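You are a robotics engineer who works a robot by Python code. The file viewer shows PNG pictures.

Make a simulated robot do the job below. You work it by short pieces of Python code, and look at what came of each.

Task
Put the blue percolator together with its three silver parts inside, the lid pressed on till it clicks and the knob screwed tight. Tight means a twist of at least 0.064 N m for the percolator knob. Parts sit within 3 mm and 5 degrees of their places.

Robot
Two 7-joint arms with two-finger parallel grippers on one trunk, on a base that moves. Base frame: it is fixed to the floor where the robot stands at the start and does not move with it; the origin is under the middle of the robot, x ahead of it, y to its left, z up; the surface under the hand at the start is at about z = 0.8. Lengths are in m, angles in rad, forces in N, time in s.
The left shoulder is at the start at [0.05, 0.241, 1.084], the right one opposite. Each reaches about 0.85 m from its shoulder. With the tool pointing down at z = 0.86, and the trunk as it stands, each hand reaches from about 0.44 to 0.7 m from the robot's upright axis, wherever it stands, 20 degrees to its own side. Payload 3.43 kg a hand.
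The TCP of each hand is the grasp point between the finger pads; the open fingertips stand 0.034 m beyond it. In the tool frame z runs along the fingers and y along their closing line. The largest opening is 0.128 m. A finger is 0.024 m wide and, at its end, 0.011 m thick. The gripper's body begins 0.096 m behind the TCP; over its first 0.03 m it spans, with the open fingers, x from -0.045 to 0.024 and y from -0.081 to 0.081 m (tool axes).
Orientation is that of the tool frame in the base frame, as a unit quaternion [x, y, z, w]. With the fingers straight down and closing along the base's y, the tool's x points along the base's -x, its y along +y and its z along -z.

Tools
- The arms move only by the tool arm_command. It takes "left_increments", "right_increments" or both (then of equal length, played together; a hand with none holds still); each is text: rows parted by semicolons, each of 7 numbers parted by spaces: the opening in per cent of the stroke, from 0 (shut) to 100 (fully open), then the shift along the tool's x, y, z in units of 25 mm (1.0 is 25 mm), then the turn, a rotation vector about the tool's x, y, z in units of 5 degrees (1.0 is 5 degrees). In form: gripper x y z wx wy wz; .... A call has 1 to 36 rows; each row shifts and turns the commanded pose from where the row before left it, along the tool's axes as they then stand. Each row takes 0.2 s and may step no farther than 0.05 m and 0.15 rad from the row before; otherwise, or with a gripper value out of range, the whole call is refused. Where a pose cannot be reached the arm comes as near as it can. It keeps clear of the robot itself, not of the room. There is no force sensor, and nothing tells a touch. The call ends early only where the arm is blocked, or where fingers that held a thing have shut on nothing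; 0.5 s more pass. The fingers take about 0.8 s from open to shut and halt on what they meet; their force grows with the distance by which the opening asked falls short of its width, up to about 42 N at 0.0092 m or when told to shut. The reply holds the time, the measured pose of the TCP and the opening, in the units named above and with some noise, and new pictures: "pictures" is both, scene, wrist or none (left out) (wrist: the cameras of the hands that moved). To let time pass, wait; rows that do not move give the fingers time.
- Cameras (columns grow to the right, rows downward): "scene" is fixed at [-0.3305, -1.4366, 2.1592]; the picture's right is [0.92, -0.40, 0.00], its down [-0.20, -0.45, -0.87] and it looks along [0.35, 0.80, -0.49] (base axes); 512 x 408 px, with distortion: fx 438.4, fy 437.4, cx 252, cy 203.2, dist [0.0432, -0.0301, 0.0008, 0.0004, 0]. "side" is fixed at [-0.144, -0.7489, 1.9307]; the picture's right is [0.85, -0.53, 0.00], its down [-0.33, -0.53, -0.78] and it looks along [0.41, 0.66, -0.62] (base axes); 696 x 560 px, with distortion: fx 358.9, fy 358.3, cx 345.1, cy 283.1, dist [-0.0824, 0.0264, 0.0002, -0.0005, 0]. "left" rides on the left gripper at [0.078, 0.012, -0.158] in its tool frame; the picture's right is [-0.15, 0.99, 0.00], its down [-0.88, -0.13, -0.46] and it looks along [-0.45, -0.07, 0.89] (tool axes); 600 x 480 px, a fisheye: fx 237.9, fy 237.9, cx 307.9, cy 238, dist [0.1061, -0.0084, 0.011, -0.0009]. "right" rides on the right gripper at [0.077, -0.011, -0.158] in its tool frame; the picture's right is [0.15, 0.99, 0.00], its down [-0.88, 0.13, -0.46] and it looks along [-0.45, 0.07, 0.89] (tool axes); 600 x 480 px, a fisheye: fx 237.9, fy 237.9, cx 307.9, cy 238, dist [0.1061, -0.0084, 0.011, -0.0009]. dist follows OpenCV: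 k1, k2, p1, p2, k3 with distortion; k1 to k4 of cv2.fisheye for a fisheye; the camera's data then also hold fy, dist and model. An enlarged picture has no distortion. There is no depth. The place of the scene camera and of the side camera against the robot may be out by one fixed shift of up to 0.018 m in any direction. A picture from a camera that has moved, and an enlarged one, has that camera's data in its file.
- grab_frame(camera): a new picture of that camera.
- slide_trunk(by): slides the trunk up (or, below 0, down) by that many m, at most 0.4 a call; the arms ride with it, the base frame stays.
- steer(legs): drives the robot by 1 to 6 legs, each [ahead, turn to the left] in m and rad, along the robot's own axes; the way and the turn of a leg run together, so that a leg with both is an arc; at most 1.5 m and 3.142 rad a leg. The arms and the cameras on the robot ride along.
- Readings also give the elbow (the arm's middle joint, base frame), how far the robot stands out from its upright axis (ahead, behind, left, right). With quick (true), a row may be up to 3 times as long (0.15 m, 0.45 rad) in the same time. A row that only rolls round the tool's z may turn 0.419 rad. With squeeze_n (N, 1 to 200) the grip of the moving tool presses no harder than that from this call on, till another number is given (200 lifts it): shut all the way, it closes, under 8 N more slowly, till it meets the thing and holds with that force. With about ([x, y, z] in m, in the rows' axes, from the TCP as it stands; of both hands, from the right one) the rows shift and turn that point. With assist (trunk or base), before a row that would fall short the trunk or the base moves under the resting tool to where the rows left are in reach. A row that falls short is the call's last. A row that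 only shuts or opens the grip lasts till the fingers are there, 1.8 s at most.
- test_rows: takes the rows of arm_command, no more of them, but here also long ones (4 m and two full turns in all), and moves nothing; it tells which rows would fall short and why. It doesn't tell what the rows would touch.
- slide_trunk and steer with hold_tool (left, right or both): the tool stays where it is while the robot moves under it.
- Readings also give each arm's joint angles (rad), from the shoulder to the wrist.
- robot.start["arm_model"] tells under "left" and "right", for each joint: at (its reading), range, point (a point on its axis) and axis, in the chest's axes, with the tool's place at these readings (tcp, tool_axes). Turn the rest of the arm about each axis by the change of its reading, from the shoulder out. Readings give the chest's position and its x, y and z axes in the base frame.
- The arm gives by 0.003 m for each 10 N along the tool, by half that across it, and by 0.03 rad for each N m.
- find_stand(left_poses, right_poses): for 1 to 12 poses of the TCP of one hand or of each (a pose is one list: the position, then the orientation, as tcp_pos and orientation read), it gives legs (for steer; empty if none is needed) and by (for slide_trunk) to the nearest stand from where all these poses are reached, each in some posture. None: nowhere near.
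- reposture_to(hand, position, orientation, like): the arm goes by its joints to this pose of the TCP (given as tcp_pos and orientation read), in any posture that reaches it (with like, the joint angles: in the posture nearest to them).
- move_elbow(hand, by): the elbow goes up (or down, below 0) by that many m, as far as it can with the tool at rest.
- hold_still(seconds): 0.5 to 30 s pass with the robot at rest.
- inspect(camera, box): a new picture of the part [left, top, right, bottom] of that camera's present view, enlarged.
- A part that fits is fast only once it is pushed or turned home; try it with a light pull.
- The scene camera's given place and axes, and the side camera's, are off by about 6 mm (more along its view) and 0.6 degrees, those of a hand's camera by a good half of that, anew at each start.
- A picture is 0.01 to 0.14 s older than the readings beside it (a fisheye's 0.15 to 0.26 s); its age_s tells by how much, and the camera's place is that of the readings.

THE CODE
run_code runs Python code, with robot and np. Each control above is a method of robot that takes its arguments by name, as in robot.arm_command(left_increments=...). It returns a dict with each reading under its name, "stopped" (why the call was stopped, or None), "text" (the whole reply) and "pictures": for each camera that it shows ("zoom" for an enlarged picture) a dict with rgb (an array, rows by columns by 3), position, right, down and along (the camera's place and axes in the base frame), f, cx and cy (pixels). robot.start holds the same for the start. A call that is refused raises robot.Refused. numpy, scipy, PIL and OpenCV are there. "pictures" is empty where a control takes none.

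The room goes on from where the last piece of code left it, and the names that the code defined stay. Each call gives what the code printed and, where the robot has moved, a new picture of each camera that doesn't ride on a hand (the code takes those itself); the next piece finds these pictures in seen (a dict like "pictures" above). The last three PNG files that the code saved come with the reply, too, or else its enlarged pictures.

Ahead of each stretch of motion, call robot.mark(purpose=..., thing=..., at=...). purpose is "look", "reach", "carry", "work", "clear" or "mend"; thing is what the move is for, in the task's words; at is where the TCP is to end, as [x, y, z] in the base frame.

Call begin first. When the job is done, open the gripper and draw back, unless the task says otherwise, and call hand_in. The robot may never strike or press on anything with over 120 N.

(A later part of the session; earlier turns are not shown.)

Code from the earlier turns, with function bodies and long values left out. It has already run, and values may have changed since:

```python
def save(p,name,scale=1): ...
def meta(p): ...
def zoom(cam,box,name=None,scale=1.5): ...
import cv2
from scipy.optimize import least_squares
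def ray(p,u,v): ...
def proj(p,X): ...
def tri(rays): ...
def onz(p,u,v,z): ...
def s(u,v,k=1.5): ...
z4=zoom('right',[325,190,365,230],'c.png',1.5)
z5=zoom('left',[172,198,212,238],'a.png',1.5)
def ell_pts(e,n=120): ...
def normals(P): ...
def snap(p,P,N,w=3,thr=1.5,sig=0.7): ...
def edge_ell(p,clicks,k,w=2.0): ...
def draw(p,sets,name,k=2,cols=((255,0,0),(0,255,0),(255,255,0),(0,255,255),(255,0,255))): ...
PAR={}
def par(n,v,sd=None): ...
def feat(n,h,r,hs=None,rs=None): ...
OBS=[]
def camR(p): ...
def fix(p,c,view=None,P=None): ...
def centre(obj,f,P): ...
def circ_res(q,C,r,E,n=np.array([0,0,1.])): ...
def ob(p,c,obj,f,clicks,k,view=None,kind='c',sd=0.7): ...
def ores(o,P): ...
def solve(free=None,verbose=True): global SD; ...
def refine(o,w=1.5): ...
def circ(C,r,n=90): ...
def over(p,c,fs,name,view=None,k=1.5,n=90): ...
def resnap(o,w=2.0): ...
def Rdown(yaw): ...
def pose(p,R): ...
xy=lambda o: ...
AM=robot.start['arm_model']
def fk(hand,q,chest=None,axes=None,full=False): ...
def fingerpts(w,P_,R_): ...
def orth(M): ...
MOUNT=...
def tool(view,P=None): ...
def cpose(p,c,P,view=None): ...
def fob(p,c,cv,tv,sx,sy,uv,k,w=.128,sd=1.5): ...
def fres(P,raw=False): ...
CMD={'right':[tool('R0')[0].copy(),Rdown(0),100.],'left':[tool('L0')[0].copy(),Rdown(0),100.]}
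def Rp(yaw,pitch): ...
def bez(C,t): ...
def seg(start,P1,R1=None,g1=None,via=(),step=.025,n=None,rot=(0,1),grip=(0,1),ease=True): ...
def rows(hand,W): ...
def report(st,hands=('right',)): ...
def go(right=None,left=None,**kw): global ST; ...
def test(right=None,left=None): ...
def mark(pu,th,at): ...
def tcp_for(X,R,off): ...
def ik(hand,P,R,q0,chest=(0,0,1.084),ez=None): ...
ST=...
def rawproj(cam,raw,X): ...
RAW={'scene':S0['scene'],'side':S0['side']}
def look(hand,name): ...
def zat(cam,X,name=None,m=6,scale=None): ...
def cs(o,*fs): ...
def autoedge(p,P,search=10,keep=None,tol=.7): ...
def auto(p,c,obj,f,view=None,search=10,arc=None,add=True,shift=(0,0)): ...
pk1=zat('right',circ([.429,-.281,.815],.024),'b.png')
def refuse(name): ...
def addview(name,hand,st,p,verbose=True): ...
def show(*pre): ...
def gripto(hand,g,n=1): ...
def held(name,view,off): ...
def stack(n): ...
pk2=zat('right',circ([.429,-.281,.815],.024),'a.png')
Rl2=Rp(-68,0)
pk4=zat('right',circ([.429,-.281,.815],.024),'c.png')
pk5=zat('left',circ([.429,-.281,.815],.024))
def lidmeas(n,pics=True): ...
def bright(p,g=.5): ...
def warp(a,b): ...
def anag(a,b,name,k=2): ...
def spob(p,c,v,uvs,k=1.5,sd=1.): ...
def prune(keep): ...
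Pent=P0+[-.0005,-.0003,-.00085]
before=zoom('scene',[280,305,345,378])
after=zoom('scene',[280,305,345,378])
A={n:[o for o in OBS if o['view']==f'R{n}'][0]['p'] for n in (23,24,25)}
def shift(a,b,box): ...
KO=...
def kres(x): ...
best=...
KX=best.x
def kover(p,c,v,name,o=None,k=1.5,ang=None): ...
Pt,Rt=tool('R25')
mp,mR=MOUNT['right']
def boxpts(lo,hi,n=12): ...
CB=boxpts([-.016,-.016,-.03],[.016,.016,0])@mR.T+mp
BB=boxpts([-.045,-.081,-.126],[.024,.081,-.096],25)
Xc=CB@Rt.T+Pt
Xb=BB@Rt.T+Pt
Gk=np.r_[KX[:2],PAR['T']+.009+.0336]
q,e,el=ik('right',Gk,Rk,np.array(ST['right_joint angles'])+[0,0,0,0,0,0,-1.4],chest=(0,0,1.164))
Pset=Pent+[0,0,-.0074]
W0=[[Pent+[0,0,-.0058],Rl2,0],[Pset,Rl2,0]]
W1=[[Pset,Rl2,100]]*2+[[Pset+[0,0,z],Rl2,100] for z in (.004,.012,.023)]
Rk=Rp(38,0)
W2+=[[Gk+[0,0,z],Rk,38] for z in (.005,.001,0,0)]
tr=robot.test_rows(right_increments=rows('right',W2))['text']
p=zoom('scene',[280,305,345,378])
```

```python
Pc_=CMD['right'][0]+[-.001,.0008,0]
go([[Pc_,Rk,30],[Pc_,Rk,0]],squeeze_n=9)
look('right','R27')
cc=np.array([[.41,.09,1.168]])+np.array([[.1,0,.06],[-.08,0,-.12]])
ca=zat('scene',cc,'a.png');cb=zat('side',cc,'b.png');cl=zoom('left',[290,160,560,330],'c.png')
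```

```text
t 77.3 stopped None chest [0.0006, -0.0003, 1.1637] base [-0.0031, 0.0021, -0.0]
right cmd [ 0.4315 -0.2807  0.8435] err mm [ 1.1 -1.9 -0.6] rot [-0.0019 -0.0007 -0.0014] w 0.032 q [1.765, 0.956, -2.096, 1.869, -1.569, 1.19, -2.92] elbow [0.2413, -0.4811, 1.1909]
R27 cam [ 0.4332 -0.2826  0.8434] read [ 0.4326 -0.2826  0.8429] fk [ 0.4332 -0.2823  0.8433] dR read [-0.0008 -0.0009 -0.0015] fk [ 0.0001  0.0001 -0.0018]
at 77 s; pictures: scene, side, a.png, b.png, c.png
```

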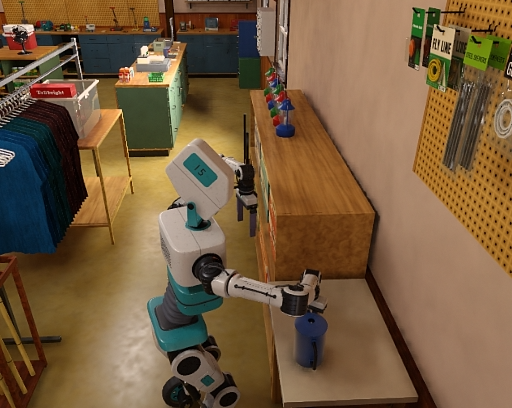

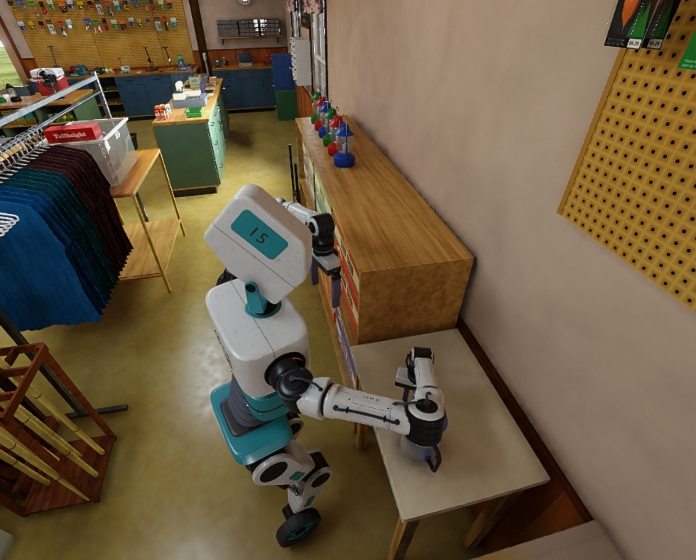

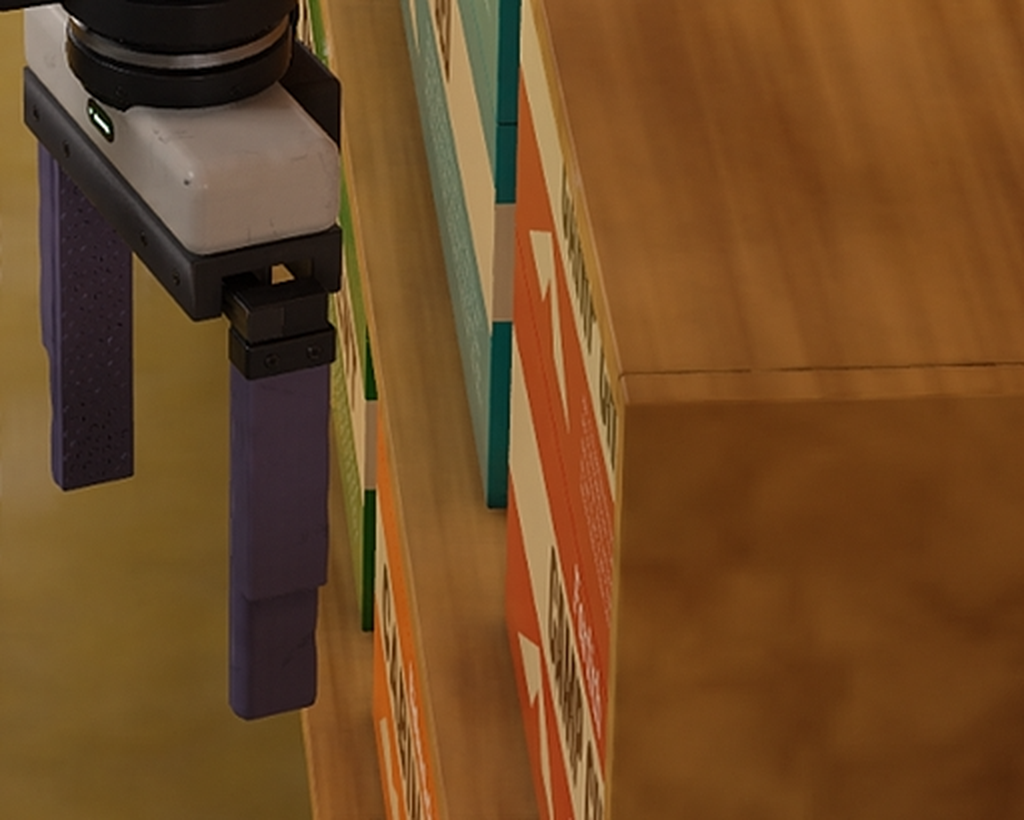

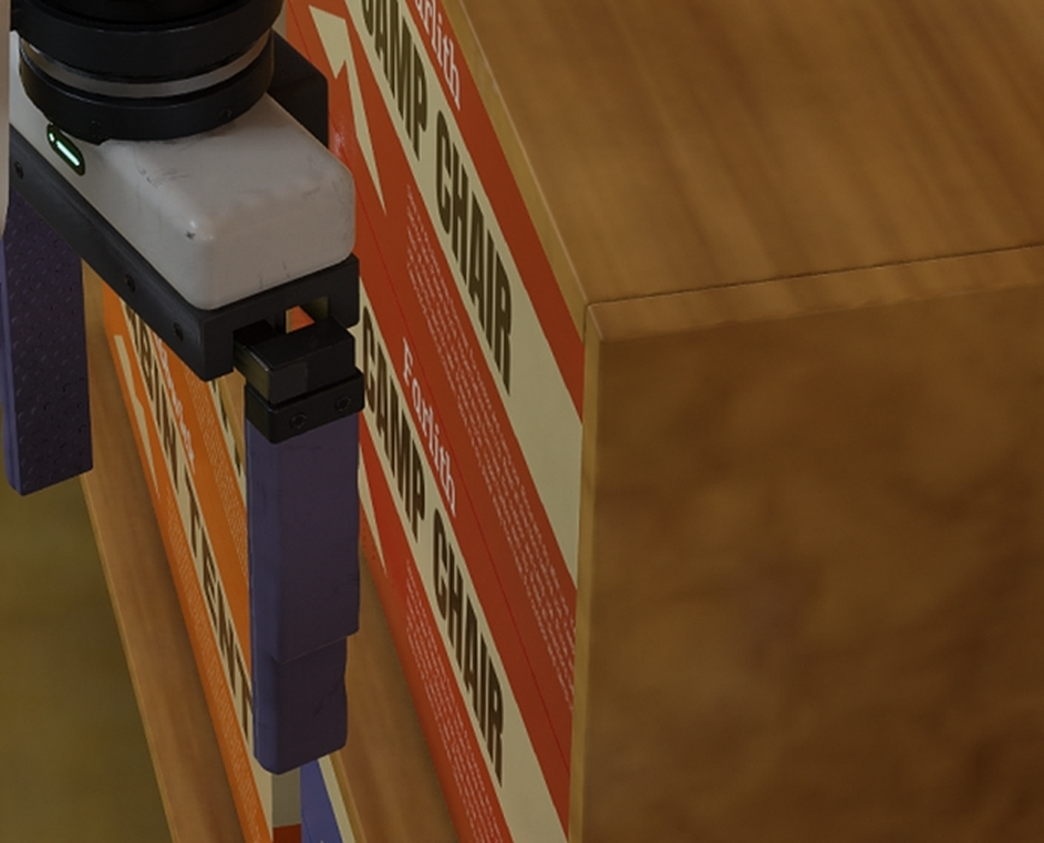

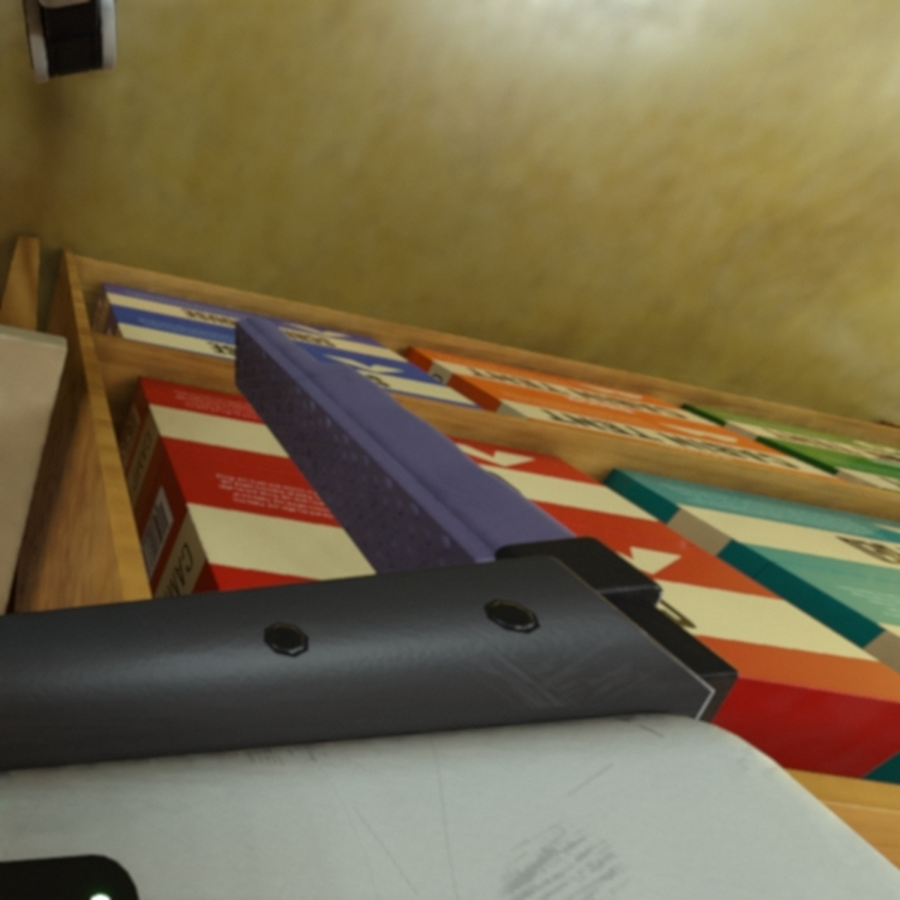

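```python
CC=tri([ray(fix(ca,'scene'),*s(626,404,2)),ray(fix(cb,'side'),*s(600,341))]);print(CC);CC=CC[0]
Pt,Rt=tool('R27');offK=Rt.T@(np.r_[KX[:2],PAR['T']]-Pt);print(offK);offK[1]=0
hole=centre('lid24','lid_hole',PAR);print(hole)
Rk2=Rp(15,0);Hk=tcp_for(hole+[0,0,.010],Rk2,offK);P0=CMD['right'][0]
WR=seg(CMD['right'],Hk,Rk2,0,via=[P0+[.002,.003,.15],P0+[.004,.006,.22],P0+[0,0,.24],Hk+[.01,.02,.03]],n=20,rot=(.45,.95))
for w in WR[::2]:
    b=w[0]+w[1].apply(offK);print(round(np.linalg.norm(b[:2]-hole[:2]),3),round(b[2],3),end=' | ')
def leftpath(yaw,pit,zc=.872,back=.075,n=26):
    Rh=Rp(yaw,-pit);Gh=tcp_for([*xy('pot'),zc],Rh,[0,0,.018]);pre=Gh-Rh.apply([0,0,back])
    w0=CMD['left'][0]-CMD['left'][1].apply([0,0,.235]);w1=pre-Rh.apply([0,0,.235]);W=[]
    for i in range(1,n+1):
        u=i/n;u=.2*u+.8*(3*u*u-2*u**3)
        w=bez([w0,(.29,.03,1.33),(.275,-.03,1.12),w1],u);R=Rp(yaw*min(1,i/n/.72),-pit*np.clip((u-.15)/.85,0,1))
        W.append([w+R.apply([0,0,.235]),R,100.])
    return W,Gh,Rh
for yaw,pit in ((107,68),(103,62)):
    WL,Gh,Rh=leftpath(yaw,pit);print('\n',yaw,pit,Gh)
    test(WR+[WR[-1]]*7,WL+[[Gh,Rh,100]])
    q=np.array(ST['left_joint angles'])
    for i,w in enumerate(WL+[[Gh,Rh,100]]):
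        q,e,el=ik('left',w[0],w[1],q,chest=(0,0,1.164))
        if i%2==0:
            Xh=np.r_[boxpts([-.024,-.081,-.14],[.024,.081,.034],6),boxpts([-.045,-.02,-.14],[0,.02,-.096],3)]@w[1].as_matrix().T+w[0]
            dc=np.sqrt(np.maximum(0,-(Xh[:,:2]-CC[:2])@[.94,-.342])**2+np.maximum(0,-(Xh[:,:2]-CC[:2])@[.342,.94])**2+np.maximum(0,Xh[:,2]-CC[2])**2).min()
            print(i,w[0].round(3),q.round(2),round(e,2),el.round(3),'hand-cab',round(dc,3))
```

```text
(array([0.4614, 0.0882, 1.1498]), [0.0001, 0.0001])
[-0.00010641  0.00108412  0.04235499]
[ 0.36794854 -0.40067085  0.98661909]
0.136 0.807 | 0.137 0.829 | 0.137 0.862 | 0.138 0.903 | 0.137 0.947 | 0.128 0.993 | 0.095 1.021 | 0.055 1.021 | 0.023 1.012 | 0.004 1.001 | 
 107 68 [ 0.36291157 -0.38477089  0.87874292]
left hand would fall short: row 27 (row 27: the arm would meet the robot's body; short by 0.031 m and 0.0 rad; no clear posture reaches the last pose from here; with assist the robot looks for a place from which the rows are in reach)
0 [0.304 0.069 1.165] [ 2.14  0.45 -1.37  1.9  -0.93  1.8  -1.46] 0.0 [0.29  0.359 1.322] hand-cab 0.135
2 [0.303 0.064 1.155] [ 2.16  0.45 -1.41  1.92 -0.92  1.74 -1.27] 0.0 [0.288 0.357 1.327] hand-cab 0.135
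4 [0.3   0.055 1.137] [ 2.17  0.43 -1.47  1.95 -0.93  1.67 -1.06] 0.0 [0.288 0.353 1.33 ] hand-cab 0.134
6 [0.285 0.034 1.111] [ 2.16  0.4  -1.52  2.   -0.92  1.55 -0.83] 0.0 [0.294 0.344 1.327] hand-cab 0.141
8 [ 0.264 -0.006  1.079] [ 2.11  0.36 -1.56  2.04 -0.92  1.35 -0.59] 0.0 [0.305 0.331 1.316] hand-cab 0.154
10 [ 0.253 -0.056  1.045] [ 2.05  0.29 -1.63  2.07 -1.01  1.1  -0.35] 0.0 [0.319 0.311 1.303] hand-cab 0.16
12 [ 0.255 -0.111  1.011] [ 2.    0.2  -1.74  2.08 -1.19  0.82 -0.07] 0.0 [0.331 0.284 1.29 ] hand-cab 0.173
14 [ 0.272 -0.165  0.979] [ 1.96  0.09 -1.86  2.04 -1.53  0.57  0.35] 0.0 [0.339 0.25  1.278] hand-cab 0.186
16 [ 0.3   -0.21   0.953] [ 1.73  0.03 -1.84  1.98 -2.09  0.62  0.83] 0.0 [0.357 0.232 1.209] hand-cab 0.197
18 [ 0.333 -0.243  0.933] [ 1.5  -0.01 -1.8   1.88 -2.49  0.74  1.06] 0.0 [0.359 0.219 1.138] hand-cab 0.207
20 [ 0.337 -0.275  0.919] [ 1.35 -0.05 -1.79  1.78 -2.71  0.69  1.09] 0.0 [0.35  0.205 1.092] hand-cab 0.23
22 [ 0.34  -0.299  0.912] [ 1.21 -0.08 -1.76  1.7  -2.86  0.64  1.08] 0.0 [0.337 0.196 1.053] hand-cab 0.248
24 [ 0.342 -0.314  0.908] [ 0.92 -0.09 -1.55  1.63 -2.86  0.64  0.71] 0.0 [0.295 0.193 0.979] hand-cab 0.26
26 [ 0.363 -0.385  0.879] [ 0.86 -0.32 -1.53  1.21 -2.83  0.46  0.58] 0.0 [0.269 0.124 0.978] hand-cab 0.319

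 103 62 [ 0.36421589 -0.38524524  0.88045049]
left hand would fall short: row 27 (row 27: the arm would meet the robot's body; short by 0.027 m and 0.0 rad; no clear posture reaches the last pose from here; with assist the robot looks for a place from which the rows are in reach)
0 [0.304 0.069 1.165] [ 2.14  0.45 -1.37  1.9  -0.93  1.8  -1.47] 0.0 [0.29  0.358 1.322] hand-cab 0.135
2 [0.303 0.064 1.155] [ 2.16  0.45 -1.41  1.92 -0.92  1.75 -1.28] 0.0 [0.288 0.357 1.326] hand-cab 0.135
4 [0.3   0.055 1.137] [ 2.17  0.43 -1.47  1.95 -0.93  1.68 -1.08] 0.0 [0.288 0.353 1.329] hand-cab 0.135
6 [0.286 0.035 1.111] [ 2.15  0.4  -1.52  1.99 -0.92  1.56 -0.85] 0.0 [0.294 0.344 1.326] hand-cab 0.14
8 [ 0.266 -0.002  1.079] [ 2.11  0.36 -1.56  2.04 -0.93  1.37 -0.62] 0.0 [0.306 0.33  1.316] hand-cab 0.152
10 [ 0.255 -0.049  1.045] [ 2.05  0.29 -1.63  2.06 -1.01  1.14 -0.39] 0.0 [0.319 0.311 1.303] hand-cab 0.16
12 [ 0.256 -0.102  1.01 ] [ 2.    0.2  -1.72  2.06 -1.16  0.89 -0.14] 0.0 [0.331 0.285 1.289] hand-cab 0.172
14 [ 0.27  -0.155  0.979] [ 1.96  0.1  -1.84  2.02 -1.41  0.63  0.19] 0.0 [0.339 0.252 1.278] hand-cab 0.186
16 [ 0.298 -0.202  0.953] [ 1.83  0.01 -1.88  1.95 -1.87  0.56  0.66] 0.0 [0.351 0.226 1.239] hand-cab 0.197
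18 [ 0.33  -0.239  0.935] [ 1.62 -0.03 -1.84  1.85 -2.26  0.65  0.94] 0.0 [0.359 0.212 1.175] hand-cab 0.208
20 [ 0.337 -0.273  0.923] [ 1.49 -0.08 -1.83  1.75 -2.45  0.61  0.98] 0.0 [0.356 0.197 1.135] hand-cab 0.232
22 [ 0.344 -0.299  0.918] [ 1.39 -0.12 -1.81  1.65 -2.58  0.56  0.99] 0.0 [0.35  0.185 1.106] hand-cab 0.25
24 [ 0.348 -0.316  0.916] [ 1.33 -0.14 -1.79  1.59 -2.65  0.52  0.99] 0.0 [0.344 0.177 1.088] hand-cab 0.262
26 [ 0.364 -0.385  0.88 ] [ 1.27 -0.39 -1.87  1.18 -2.6   0.35  0.94] 0.0 [0.315 0.107 1.075] hand-cab 0.321
at 77 s; pictures: scene, side
```

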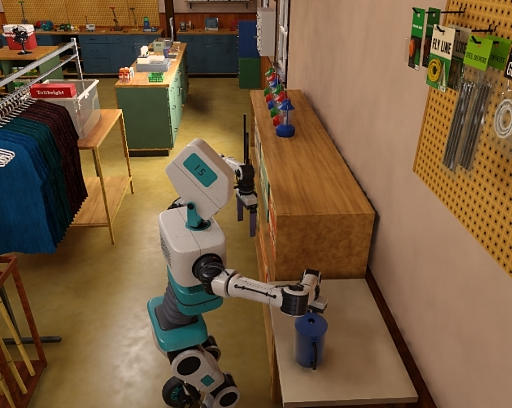

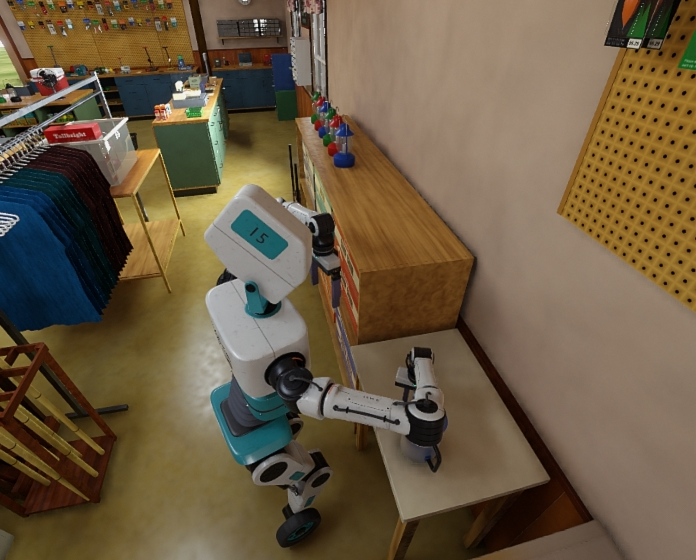

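```python
sv=(xy('spA')+xy('spB')+xy('spC')+xy('spD'))/4-xy('pot');saz=np.degrees(np.arctan2(sv[1],sv[0]));sv/=np.linalg.norm(sv);print(saz)
def leftpath(yaw,pit,back=.04,n=26,g=32):
    Rh=Rp(yaw,-pit);Gh=tcp_for([*(xy('pot')+sv*.0675),.949],Rh,[0,0,.0336]);pre=Gh-Rh.apply([0,0,back])
    w0=CMD['left'][0]-CMD['left'][1].apply([0,0,.235]);w1=pre-Rh.apply([0,0,.235]);W=[]
    for i in range(1,n+1):
        u=i/n;u=.2*u+.8*(3*u*u-2*u**3)
        w=bez([w0,(.31,.0,1.36),(.37,-.07,1.14),w1],u);R=Rp(yaw*min(1,i/n/.7),-pit*np.clip((u-.2)/.8,0,1))
        W.append([w+R.apply([0,0,.235]),R,100+(g-100)*min(1,i/n/.5)])
    return W,Gh,Rh
for yaw,pit in ((70,60),(70,70),(70,80),(73,72),(76,72),(80,72)):
    WL,Gh,Rh=leftpath(yaw,pit);print(yaw,pit,Gh.round(3),(Gh-Rh.apply([0,0,.235])).round(3))
    test(WR+[WR[-1]]*8,WL+[[(Gh+WL[-1][0])/2,Rh,32],[Gh,Rh,32]])
```

```text
69.82614507466138
70 60 [ 0.401 -0.31   0.966] [ 0.471 -0.119  1.083]
every row is in reach
70 70 [ 0.402 -0.308  0.96 ] [ 0.477 -0.1    1.041]
every row is in reach
70 80 [ 0.402 -0.306  0.955] [ 0.482 -0.089  0.996]
every row is in reach
73 72 [ 0.4   -0.307  0.959] [ 0.466 -0.093  1.032]
every row is in reach
76 72 [ 0.399 -0.306  0.959] [ 0.453 -0.09   1.032]
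every row is in reach
80 72 [ 0.397 -0.306  0.959] [ 0.435 -0.086  1.032]
every row is in reach
at 77 s; pictures: scene, side
```

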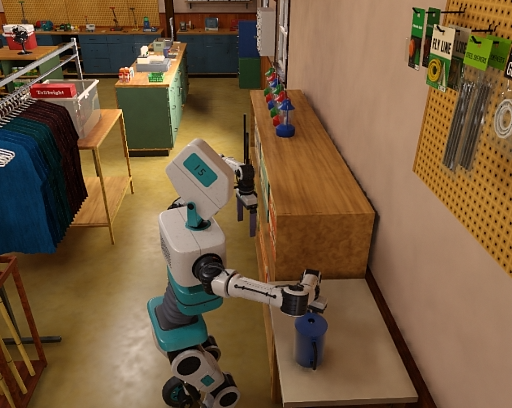

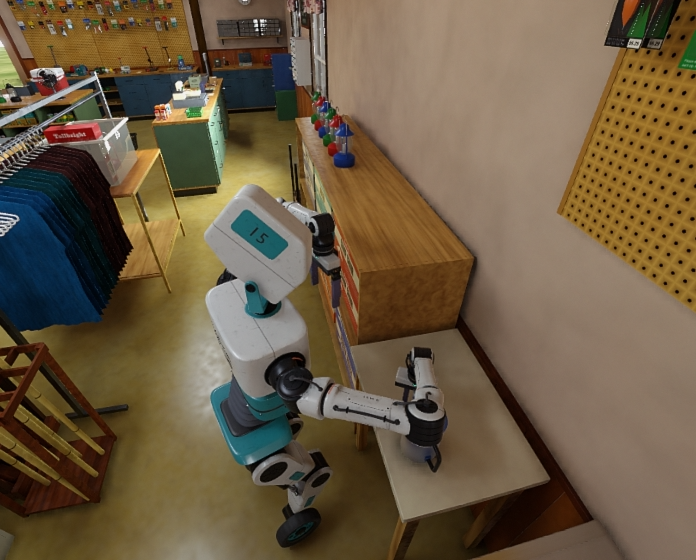

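```python
def cabd(X):
    X=np.atleast_2d(X);return np.sqrt(np.maximum(0,-(X[:,:2]-CC[:2])@[.94,-.342])**2+np.maximum(0,-(X[:,:2]-CC[:2])@[.342,.94])**2+np.maximum(0,X[:,2]-CC[2])**2).min()
pt=np.array(AM['left']['point']);La=np.linalg.norm(pt[3]-pt[1]);Lb=np.linalg.norm(pt[5]-pt[3]);SH=pt[1]+[0,0,1.164]
def worst(w):
    v=w-SH;D=np.linalg.norm(v);v/=D;a=(La**2-Lb**2+D*D)/(2*D);rr=np.sqrt(La**2-a*a);e1=np.cross([0,0,1],v);e1/=np.linalg.norm(e1);e2=np.cross(v,e1)
    return min(cabd(np.linspace(SH+a*v+rr*(np.cos(t)*e1+np.sin(t)*e2),w,30)) for t in np.linspace(-1.5,1.5,31))
def leftpath(yaw,pit,n=26,g=34):
    Rh=Rp(yaw,-pit);Gh=tcp_for([*(xy('pot')+sv*.0715),.944],Rh,[0,0,.0336]);pre=Gh+[0,0,.034]+np.r_[sv,0]*.005
    w0=CMD['left'][0]-CMD['left'][1].apply([0,0,.235]);w1=pre-Rh.apply([0,0,.235]);W=[]
    for i in range(1,n+1):
        u=i/n;u=.2*u+.8*(3*u*u-2*u**3)
        w=bez([w0,(.33,-.02,1.37),(.41,-.11,1.24),w1],u);R=Rp(yaw*min(1,i/n/.7),-pit*np.clip((u-.25)/.75,0,1))
        W.append([w+R.apply([0,0,.235]),R,100+(g-100)*min(1,i/n/.5)])
    return W,Gh,Rh
for yaw,pit in ((70,45),(70,50),(70,53),(70,56),(70,60)):
    WL,Gh,Rh=leftpath(yaw,pit);ws=[worst(w[0]-w[1].apply([0,0,.235])) for w in WL+[[Gh,Rh]]];print(yaw,pit,Gh.round(3),(Gh-Rh.apply([0,0,.235])).round(3),'forearm axis to cabinet',round(min(ws),3),round(ws[-1],3))
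    test(WR+[WR[-1]]*8,WL+[[(Gh+WL[-1][0])/2,Rh,32],[Gh,Rh,32]])
_,_,pts=fk('right',ST['right_joint angles'],[0,0,1.164],full=True)
def tube(a,b,rr):
    v=(b-a)/np.linalg.norm(b-a);e1=np.cross(v,[0,0,1]);e1/=np.linalg.norm(e1);e2=np.cross(v,e1);t=np.linspace(0,6.28,50)[:,None]
    return np.vstack([a+(b-a)*u+rr*(np.cos(t)*e1+np.sin(t)*e2) for u in (.2,.3,.4,.55)])
Tb=tube(pts[3],pts[5],.045);p=zat('left',Tb,m=15);draw(p,[proj(fix(p,'left','L26'),Tb)],'a.png',1.5)
```

```text
70 45 [ 0.401 -0.311  0.968] [ 0.457 -0.155  1.134] forearm axis to cabinet 0.091 0.103
left hand would fall short: row 27, 28 (row 27: the arm would meet the robot's body; short by 0.017 m and 0.0 rad; no clear posture reaches the last pose from here; it does with the base 0.2 m ahead and 0.0 to the left; it does with the tool turned by [-0.436, -0.122, 0.262] rad about the base axes; with assist the robot looks for a place from which the rows are in reach)
70 50 [ 0.401 -0.309  0.966] [ 0.463 -0.14   1.117] forearm axis to cabinet 0.085 0.092
every row is in reach
70 53 [ 0.402 -0.308  0.964] [ 0.466 -0.132  1.106] forearm axis to cabinet 0.08 0.087
every row is in reach
70 56 [ 0.402 -0.307  0.963] [ 0.469 -0.124  1.094] forearm axis to cabinet 0.076 0.082
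every row is in reach
70 60 [ 0.402 -0.306  0.961] [ 0.472 -0.115  1.078] forearm axis to cabinet 0.071 0.077
every row is in reach
at 77 s; pictures: scene, side, a.png
```

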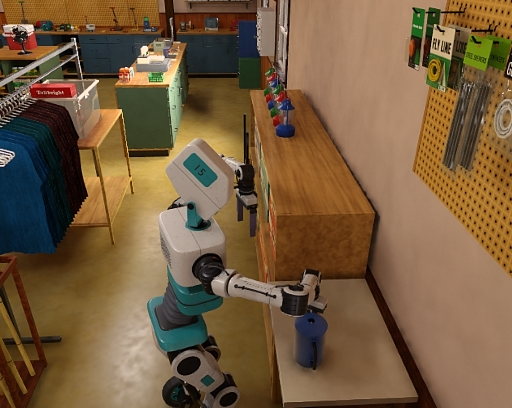

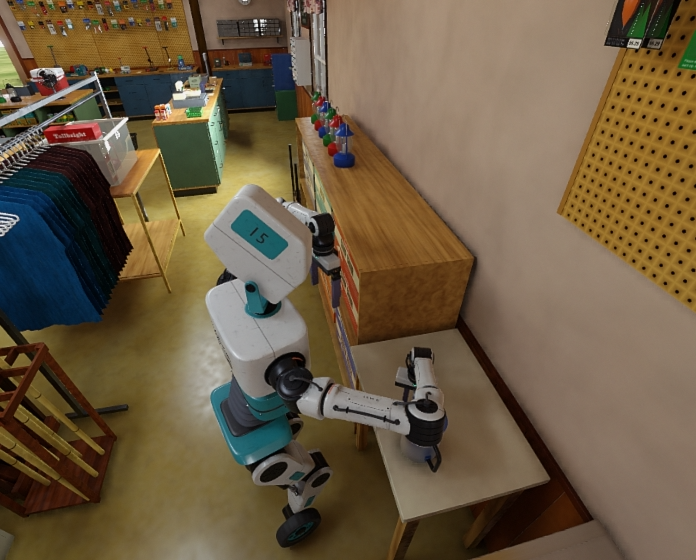

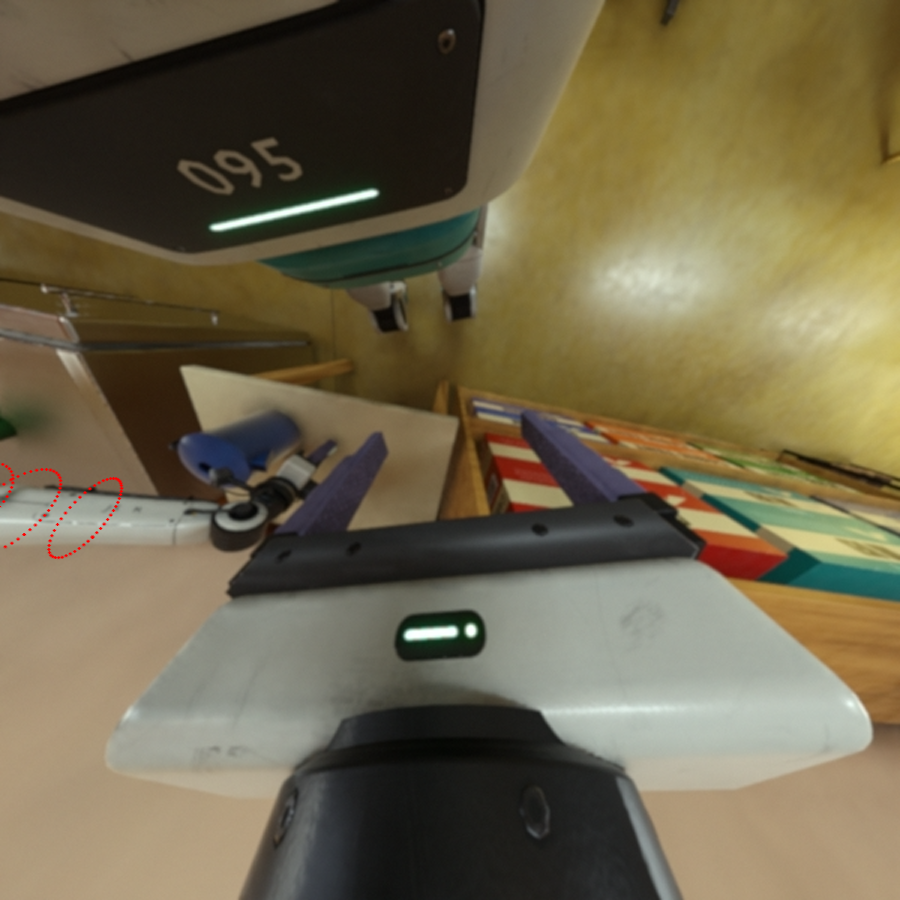

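```python
from scipy.spatial.distance import cdist
WL,Gh,Rh=leftpath(69.8,55);WL+=[WL[-1]]*2;WR2=WR+[WR[-1]]*(len(WL)-len(WR))
def handpts(h,w):
    mp,mR=MOUNT[h];hw=.064*w[2]/100+.018 if h=='left' else .035
    L=np.r_[boxpts([-.024,-.081,-.14],[.024,.081,-.096],8),boxpts([-.012,-hw,-.096],[.012,hw,.034],6),boxpts([-.05,-.05,-.285],[.05,.05,-.14],5),boxpts([-.014,-.014,-.028],[.014,.014,0],2)@mR.T+mp]
    return w[1].apply(L)+w[0]
dd=[cdist(handpts('left',a),handpts('right',b)).min() for a,b in zip(WL,WR2)];dc=[cabd(handpts('left',a)) for a in WL]
potp=np.r_[cs('lid24','lid_rim','lid_hole'),[[.388,-.315,.962],[.408,-.322,.962],[.398,-.318,.962]]];dp=[cdist(handpts('left',a),potp).min() for a in WL]
print(np.round(dd,3),np.round(dc,3),np.round(dp,3))
tr=robot.test_rows(right_increments=rows('right',WR2),left_increments=rows('left',WL))['text'];print(tr)
if 'every row' in tr and min(dd)>.05 and min(dc)>.06 and min(dp)>.012:
    mark('carry','knob',Hk-[0,0,.013]);go(WR2,WL)
    look('right','R28');look('left','L28');save(RAW['left'],'a.png',1.5)
    Pt,Rt=tool('R28');K28=Pt+Rt@offK;Xk=np.r_[circ(K28+[0,0,.03],.02),cs('lid24','lid_rim')]
    p50=zat('right',np.r_[Xk,[[.39,-.31,.96],[.41,-.32,.96]]]);over(p50,'right',[('lid24','lid_rim'),('lid24','lid_hole')],'b.png','R28')
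    p51=zat('left',np.r_[Xk,[[.39,-.31,.96],[.41,-.32,.96]]]);over(p51,'left',[('lid24','lid_rim'),('lid24','lid_hole')],'c.png','L28')
```

```text
[0.231 0.228 0.224 0.218 0.203 0.186 0.172 0.16  0.144 0.115 0.09  0.078
 0.075 0.078 0.085 0.095 0.089 0.081 0.075 0.067 0.058 0.051 0.046 0.042
 0.039 0.038 0.038 0.038] [0.145 0.145 0.144 0.143 0.142 0.142 0.142 0.142 0.151 0.149 0.147 0.149
 0.154 0.158 0.158 0.155 0.149 0.14  0.133 0.129 0.126 0.125 0.125 0.125
 0.125 0.125 0.125 0.125] [0.354 0.352 0.348 0.342 0.333 0.323 0.312 0.3   0.282 0.26  0.237 0.212
 0.186 0.157 0.129 0.102 0.078 0.06  0.047 0.035 0.025 0.017 0.011 0.008
 0.007 0.008 0.008 0.008]
every row is in reach
at 77 s; pictures: scene, side
```

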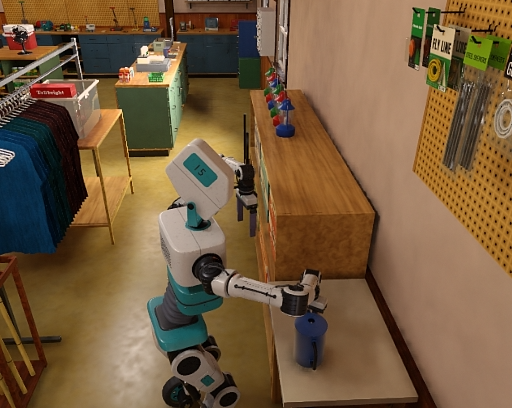

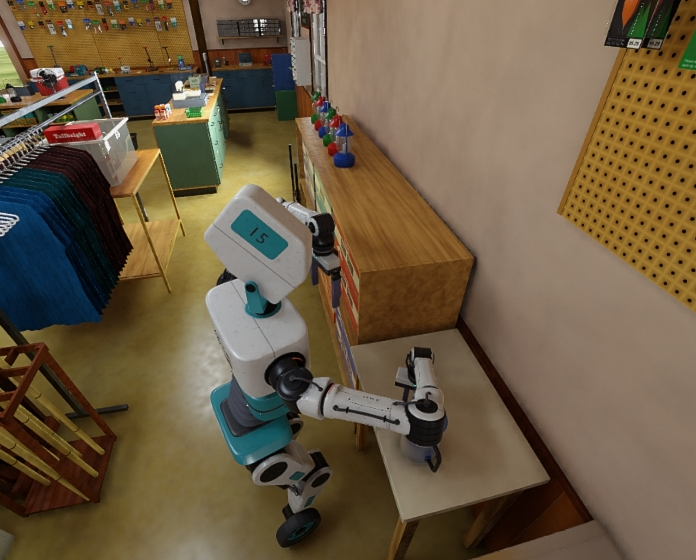

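```python
WL,Gh,Rh=leftpath(69.8,55);WL=[[w[0]+[0,0,.009*(i+1)/len(WL)],w[1],w[2]] for i,w in enumerate(WL)];WL+=[WL[-1]]*2
dd=[cdist(handpts('left',a),handpts('right',b)).min() for a,b in zip(WL,WR2)];dp=[cdist(handpts('left',a),potp).min() for a in WL];print(min(dd),min(dp))
tr=robot.test_rows(right_increments=rows('right',WR2),left_increments=rows('left',WL))['text'];print(tr)
if 'every row' in tr and min(dd)>.03 and min(dp)>.012:
    mark('carry','knob',Hk-[0,0,.013]);go(WR2,WL)
    look('right','R28');look('left','L28');save(RAW['left'],'a.png',1.5)
    Pt,Rt=tool('R28');K28=Pt+Rt@offK;Xk=np.r_[circ(K28+[0,0,.03],.02),cs('lid24','lid_rim')]
    p50=zat('right',np.r_[Xk,[[.39,-.31,.96],[.41,-.32,.96]]]);over(p50,'right',[('lid24','lid_rim'),('lid24','lid_hole')],'b.png','R28')
    p51=zat('left',np.r_[Xk,[[.39,-.31,.96],[.41,-.32,.96]]]);over(p51,'left',[('lid24','lid_rim'),('lid24','lid_hole')],'c.png','L28')
```

```text
0.034825656060663145 0.015368097387417668
every row is in reach
t 83.0 stopped None chest [-0.0004, -0.0003, 1.1649] base [-0.0031, 0.0021, -0.0]
right cmd [ 0.3678 -0.4007  1.039 ] err mm [ 0.9 -0.9 -0.6] rot [-0.0022  0.0017  0.0011] w 0.032 q [2.229, 1.389, -1.93, 1.958, -1.354, 1.798, -2.833] elbow [0.1145, -0.5427, 1.205]
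left cmd [ 0.4037 -0.3031  1.0063] err mm [ 1.4 -0.4  0.1] rot [0.0019 0.0003 0.0029] w 0.0438 q [1.485, -0.229, -1.52, 0.981, -0.934, 0.915, -0.974] elbow [0.3469, 0.1494, 1.1376]
R28 cam [ 0.368  -0.4016  1.0402] read [ 0.3687 -0.4016  1.0384] fk [ 0.3682 -0.4017  1.0396] dR read [-0.0008 -0.     -0.0005] fk [-0.0006  0.0006  0.0003]
L28 cam [ 0.4045 -0.3031  1.0048] read [ 0.4051 -0.3035  1.0064] fk [ 0.4048 -0.3031  1.006 ] dR read [ 0.0001 -0.0016  0.001 ] fk [ 0.0012 -0.0001 -0.0008]
at 83 s; pictures: scene, side, a.png, b.png, c.png
```

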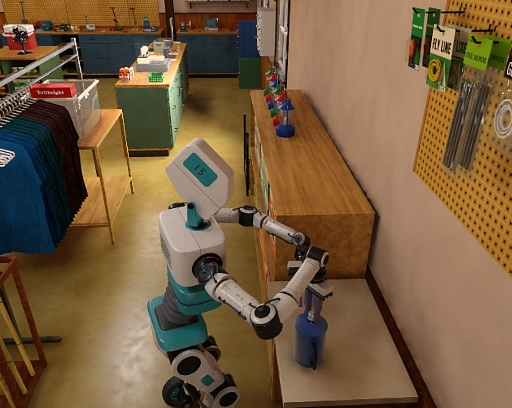

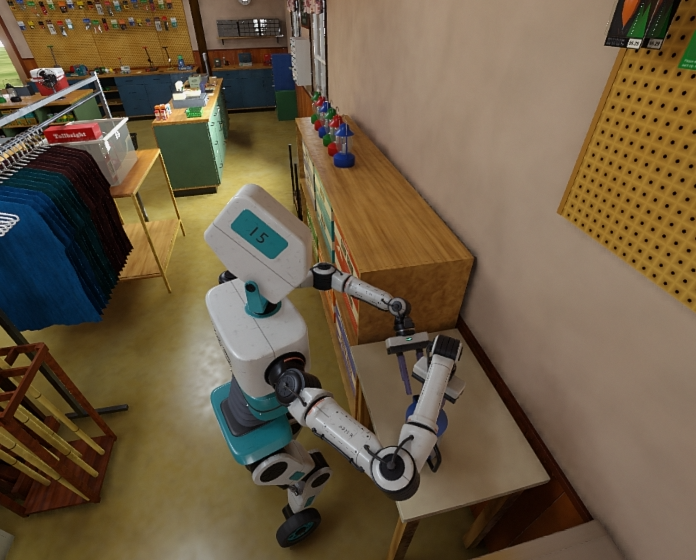

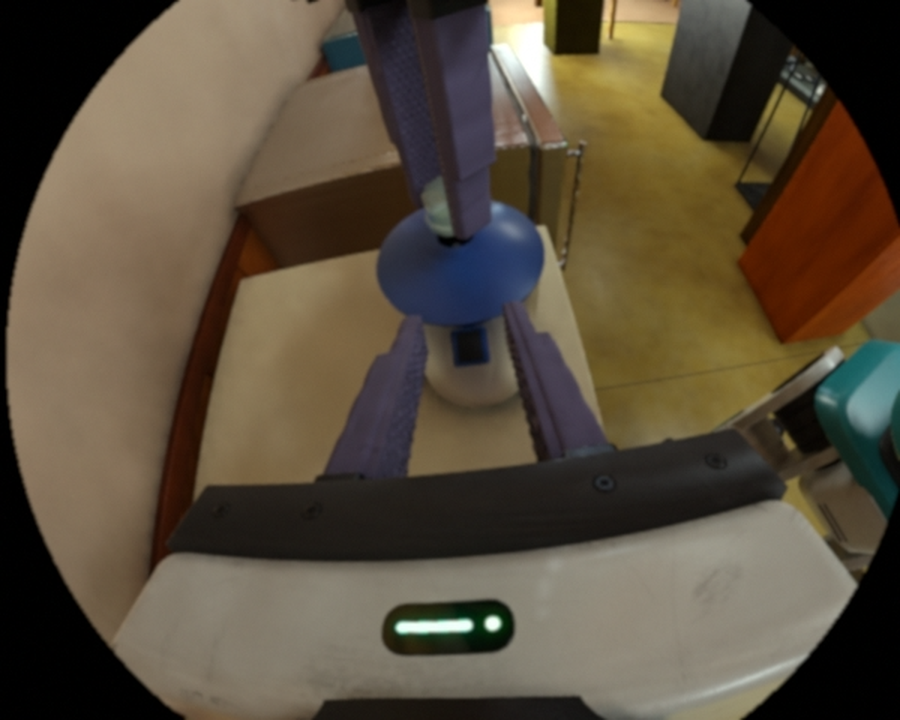

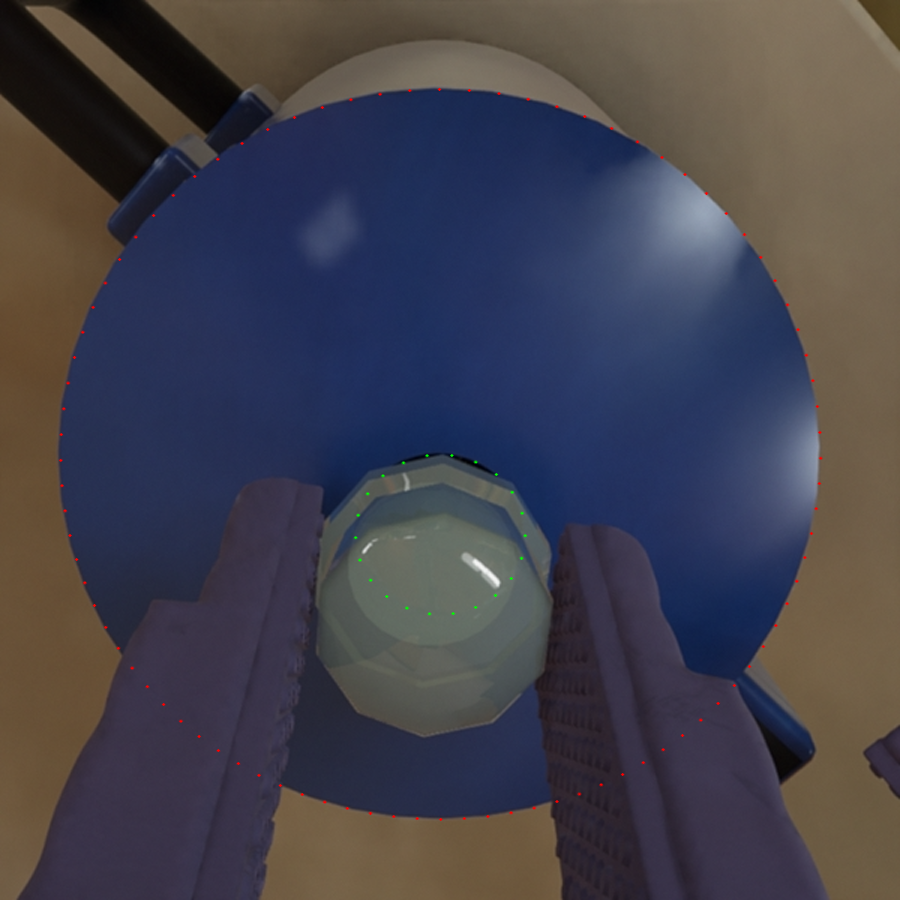

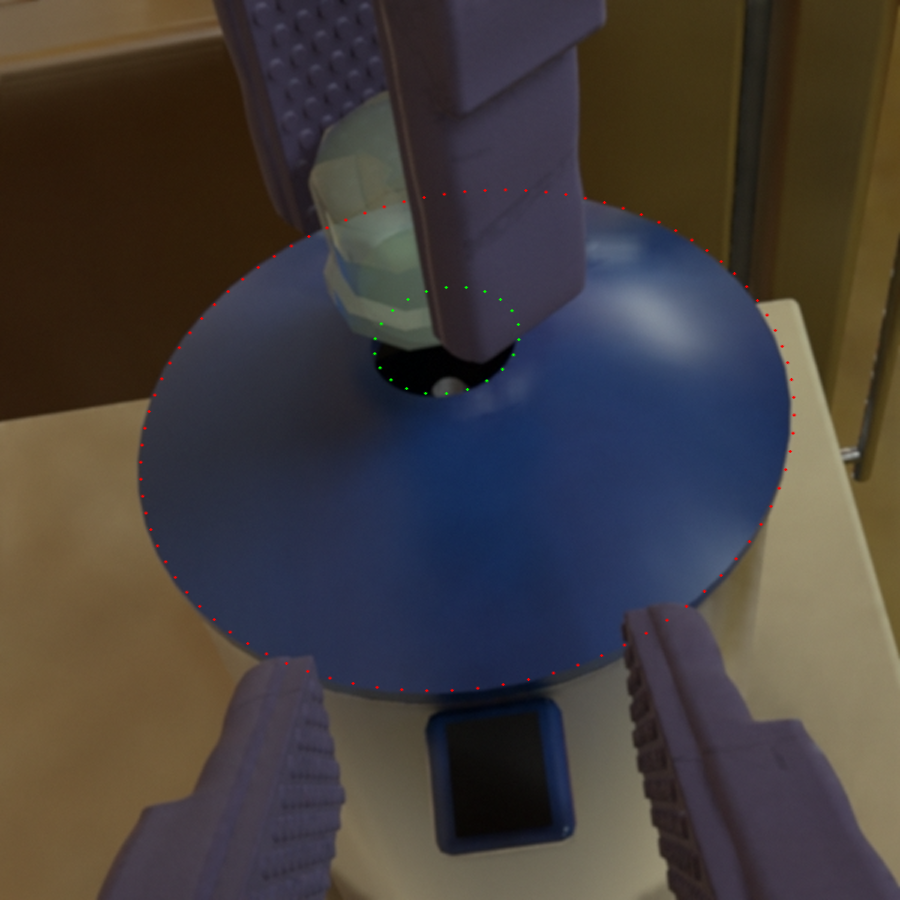

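```python
par('w28',.0438,.0005)
fob(p51,'left','L28','L28',1,-1,(314,657),1.5,'w28');fob(p51,'left','L28','L28',1,1,(626,613),1.5,'w28')
for a,k in (('x','lid24.x'),('y','lid24.y'),('z','lid24.z')): par('lid28.'+a,PAR[k],.0004)
auto(p51,'left','lid28','lid_rim','L28',4,arc='far');auto(p51,'left','lid28','lid_hole','L28',3,arc='near');auto(p50,'right','lid28','lid_rim','R28',2)
solve([n for n in PAR if n.startswith(('L28','R28','lid28','w28'))]);print(fres(PAR,True)[-2:])
q=fix(p51,'left','L28');SP=np.array([onz(q,*s(*uv),PAR['T']+PAR['sp.h']) for uv in [(553,826),(456,837),(539,711),(446,721)]]);print(SP.round(4))
Pt,Rt=tool('L28');lat=(SP.mean(0)-Pt)@Rt[:,1];print('lateral',lat,Rt[:,1],Pt-CMD['left'][0])
Gh2=Gh+Rt[:,1]*lat
if abs(lat)<.004:
    mark('reach','blue percolator',Gh2)
    W=seg(CMD['left'],Gh2,Rh,24,n=6);W+=[W[-1]]
    go(left=W);look('left','L29')
    p52=zat('left',np.r_[Xk,[[.39,-.31,.96],[.41,-.32,.96]]]);over(p52,'left',[('lid28','lid_rim'),('lid28','lid_hole')],'a.png','L29')
    p53=zat('left',SP,'b.png',m=25)
```

```text
left L28 lid_rim n 33 shift [-2  1]
left L28 lid_hole n 15 shift [-2  1]
right R28 lid_rim n 58 shift [-1 -1]
cost 280.08016833457026 4117
R28.p0 0.1±0.3; R28.w0 0.2±1.9; R28.p1 0.3±0.3; R28.w1 -0.2±1.9; R28.p2 0.0±0.4; R28.w2 -0.0±2.0; L28.p0 -0.5±0.4; L28.w0 1.3±1.5; L28.p1 -0.1±0.4; L28.w1 -0.8±1.6; L28.p2 0.1±0.4; L28.w2 -0.5±1.9; w28 43.9±0.4; lid28.x 368.1±0.3; lid28.y -400.7±0.3; lid28.z 958.9±0.3
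[[-0.69153872 -0.63461967]
 [-1.05221656 -0.94831956]]
[[ 0.3898 -0.318   0.962 ]
 [ 0.4046 -0.3237  0.962 ]
 [ 0.3821 -0.3386  0.962 ]
 [ 0.3969 -0.3446  0.962 ]]
lateral 0.0006206918066195972 [-0.9389772   0.34397449  0.00183422] [ 0.00063526 -0.00022848 -0.00019008]
t 84.6 stopped None chest [-0.0004, -0.0002, 1.1649] base [-0.0031, 0.0021, -0.0]
left cmd [ 0.4014 -0.3076  0.9633] err mm [ 0.2  0.2 -0.4] rot [0.0016 0.0023 0.0002] w 0.0321 q [1.4, -0.251, -1.548, 0.942, -0.956, 0.883, -1.037] elbow [0.3386, 0.1474, 1.1147]
L29 cam [ 0.4024 -0.3072  0.962 ] read [ 0.4016 -0.3074  0.9629] fk [ 0.4021 -0.3079  0.9631] dR read [-0.0006 -0.0004  0.    ] fk [-0.001   0.0013 -0.0001]
at 85 s; pictures: scene, side, a.png, b.png
```

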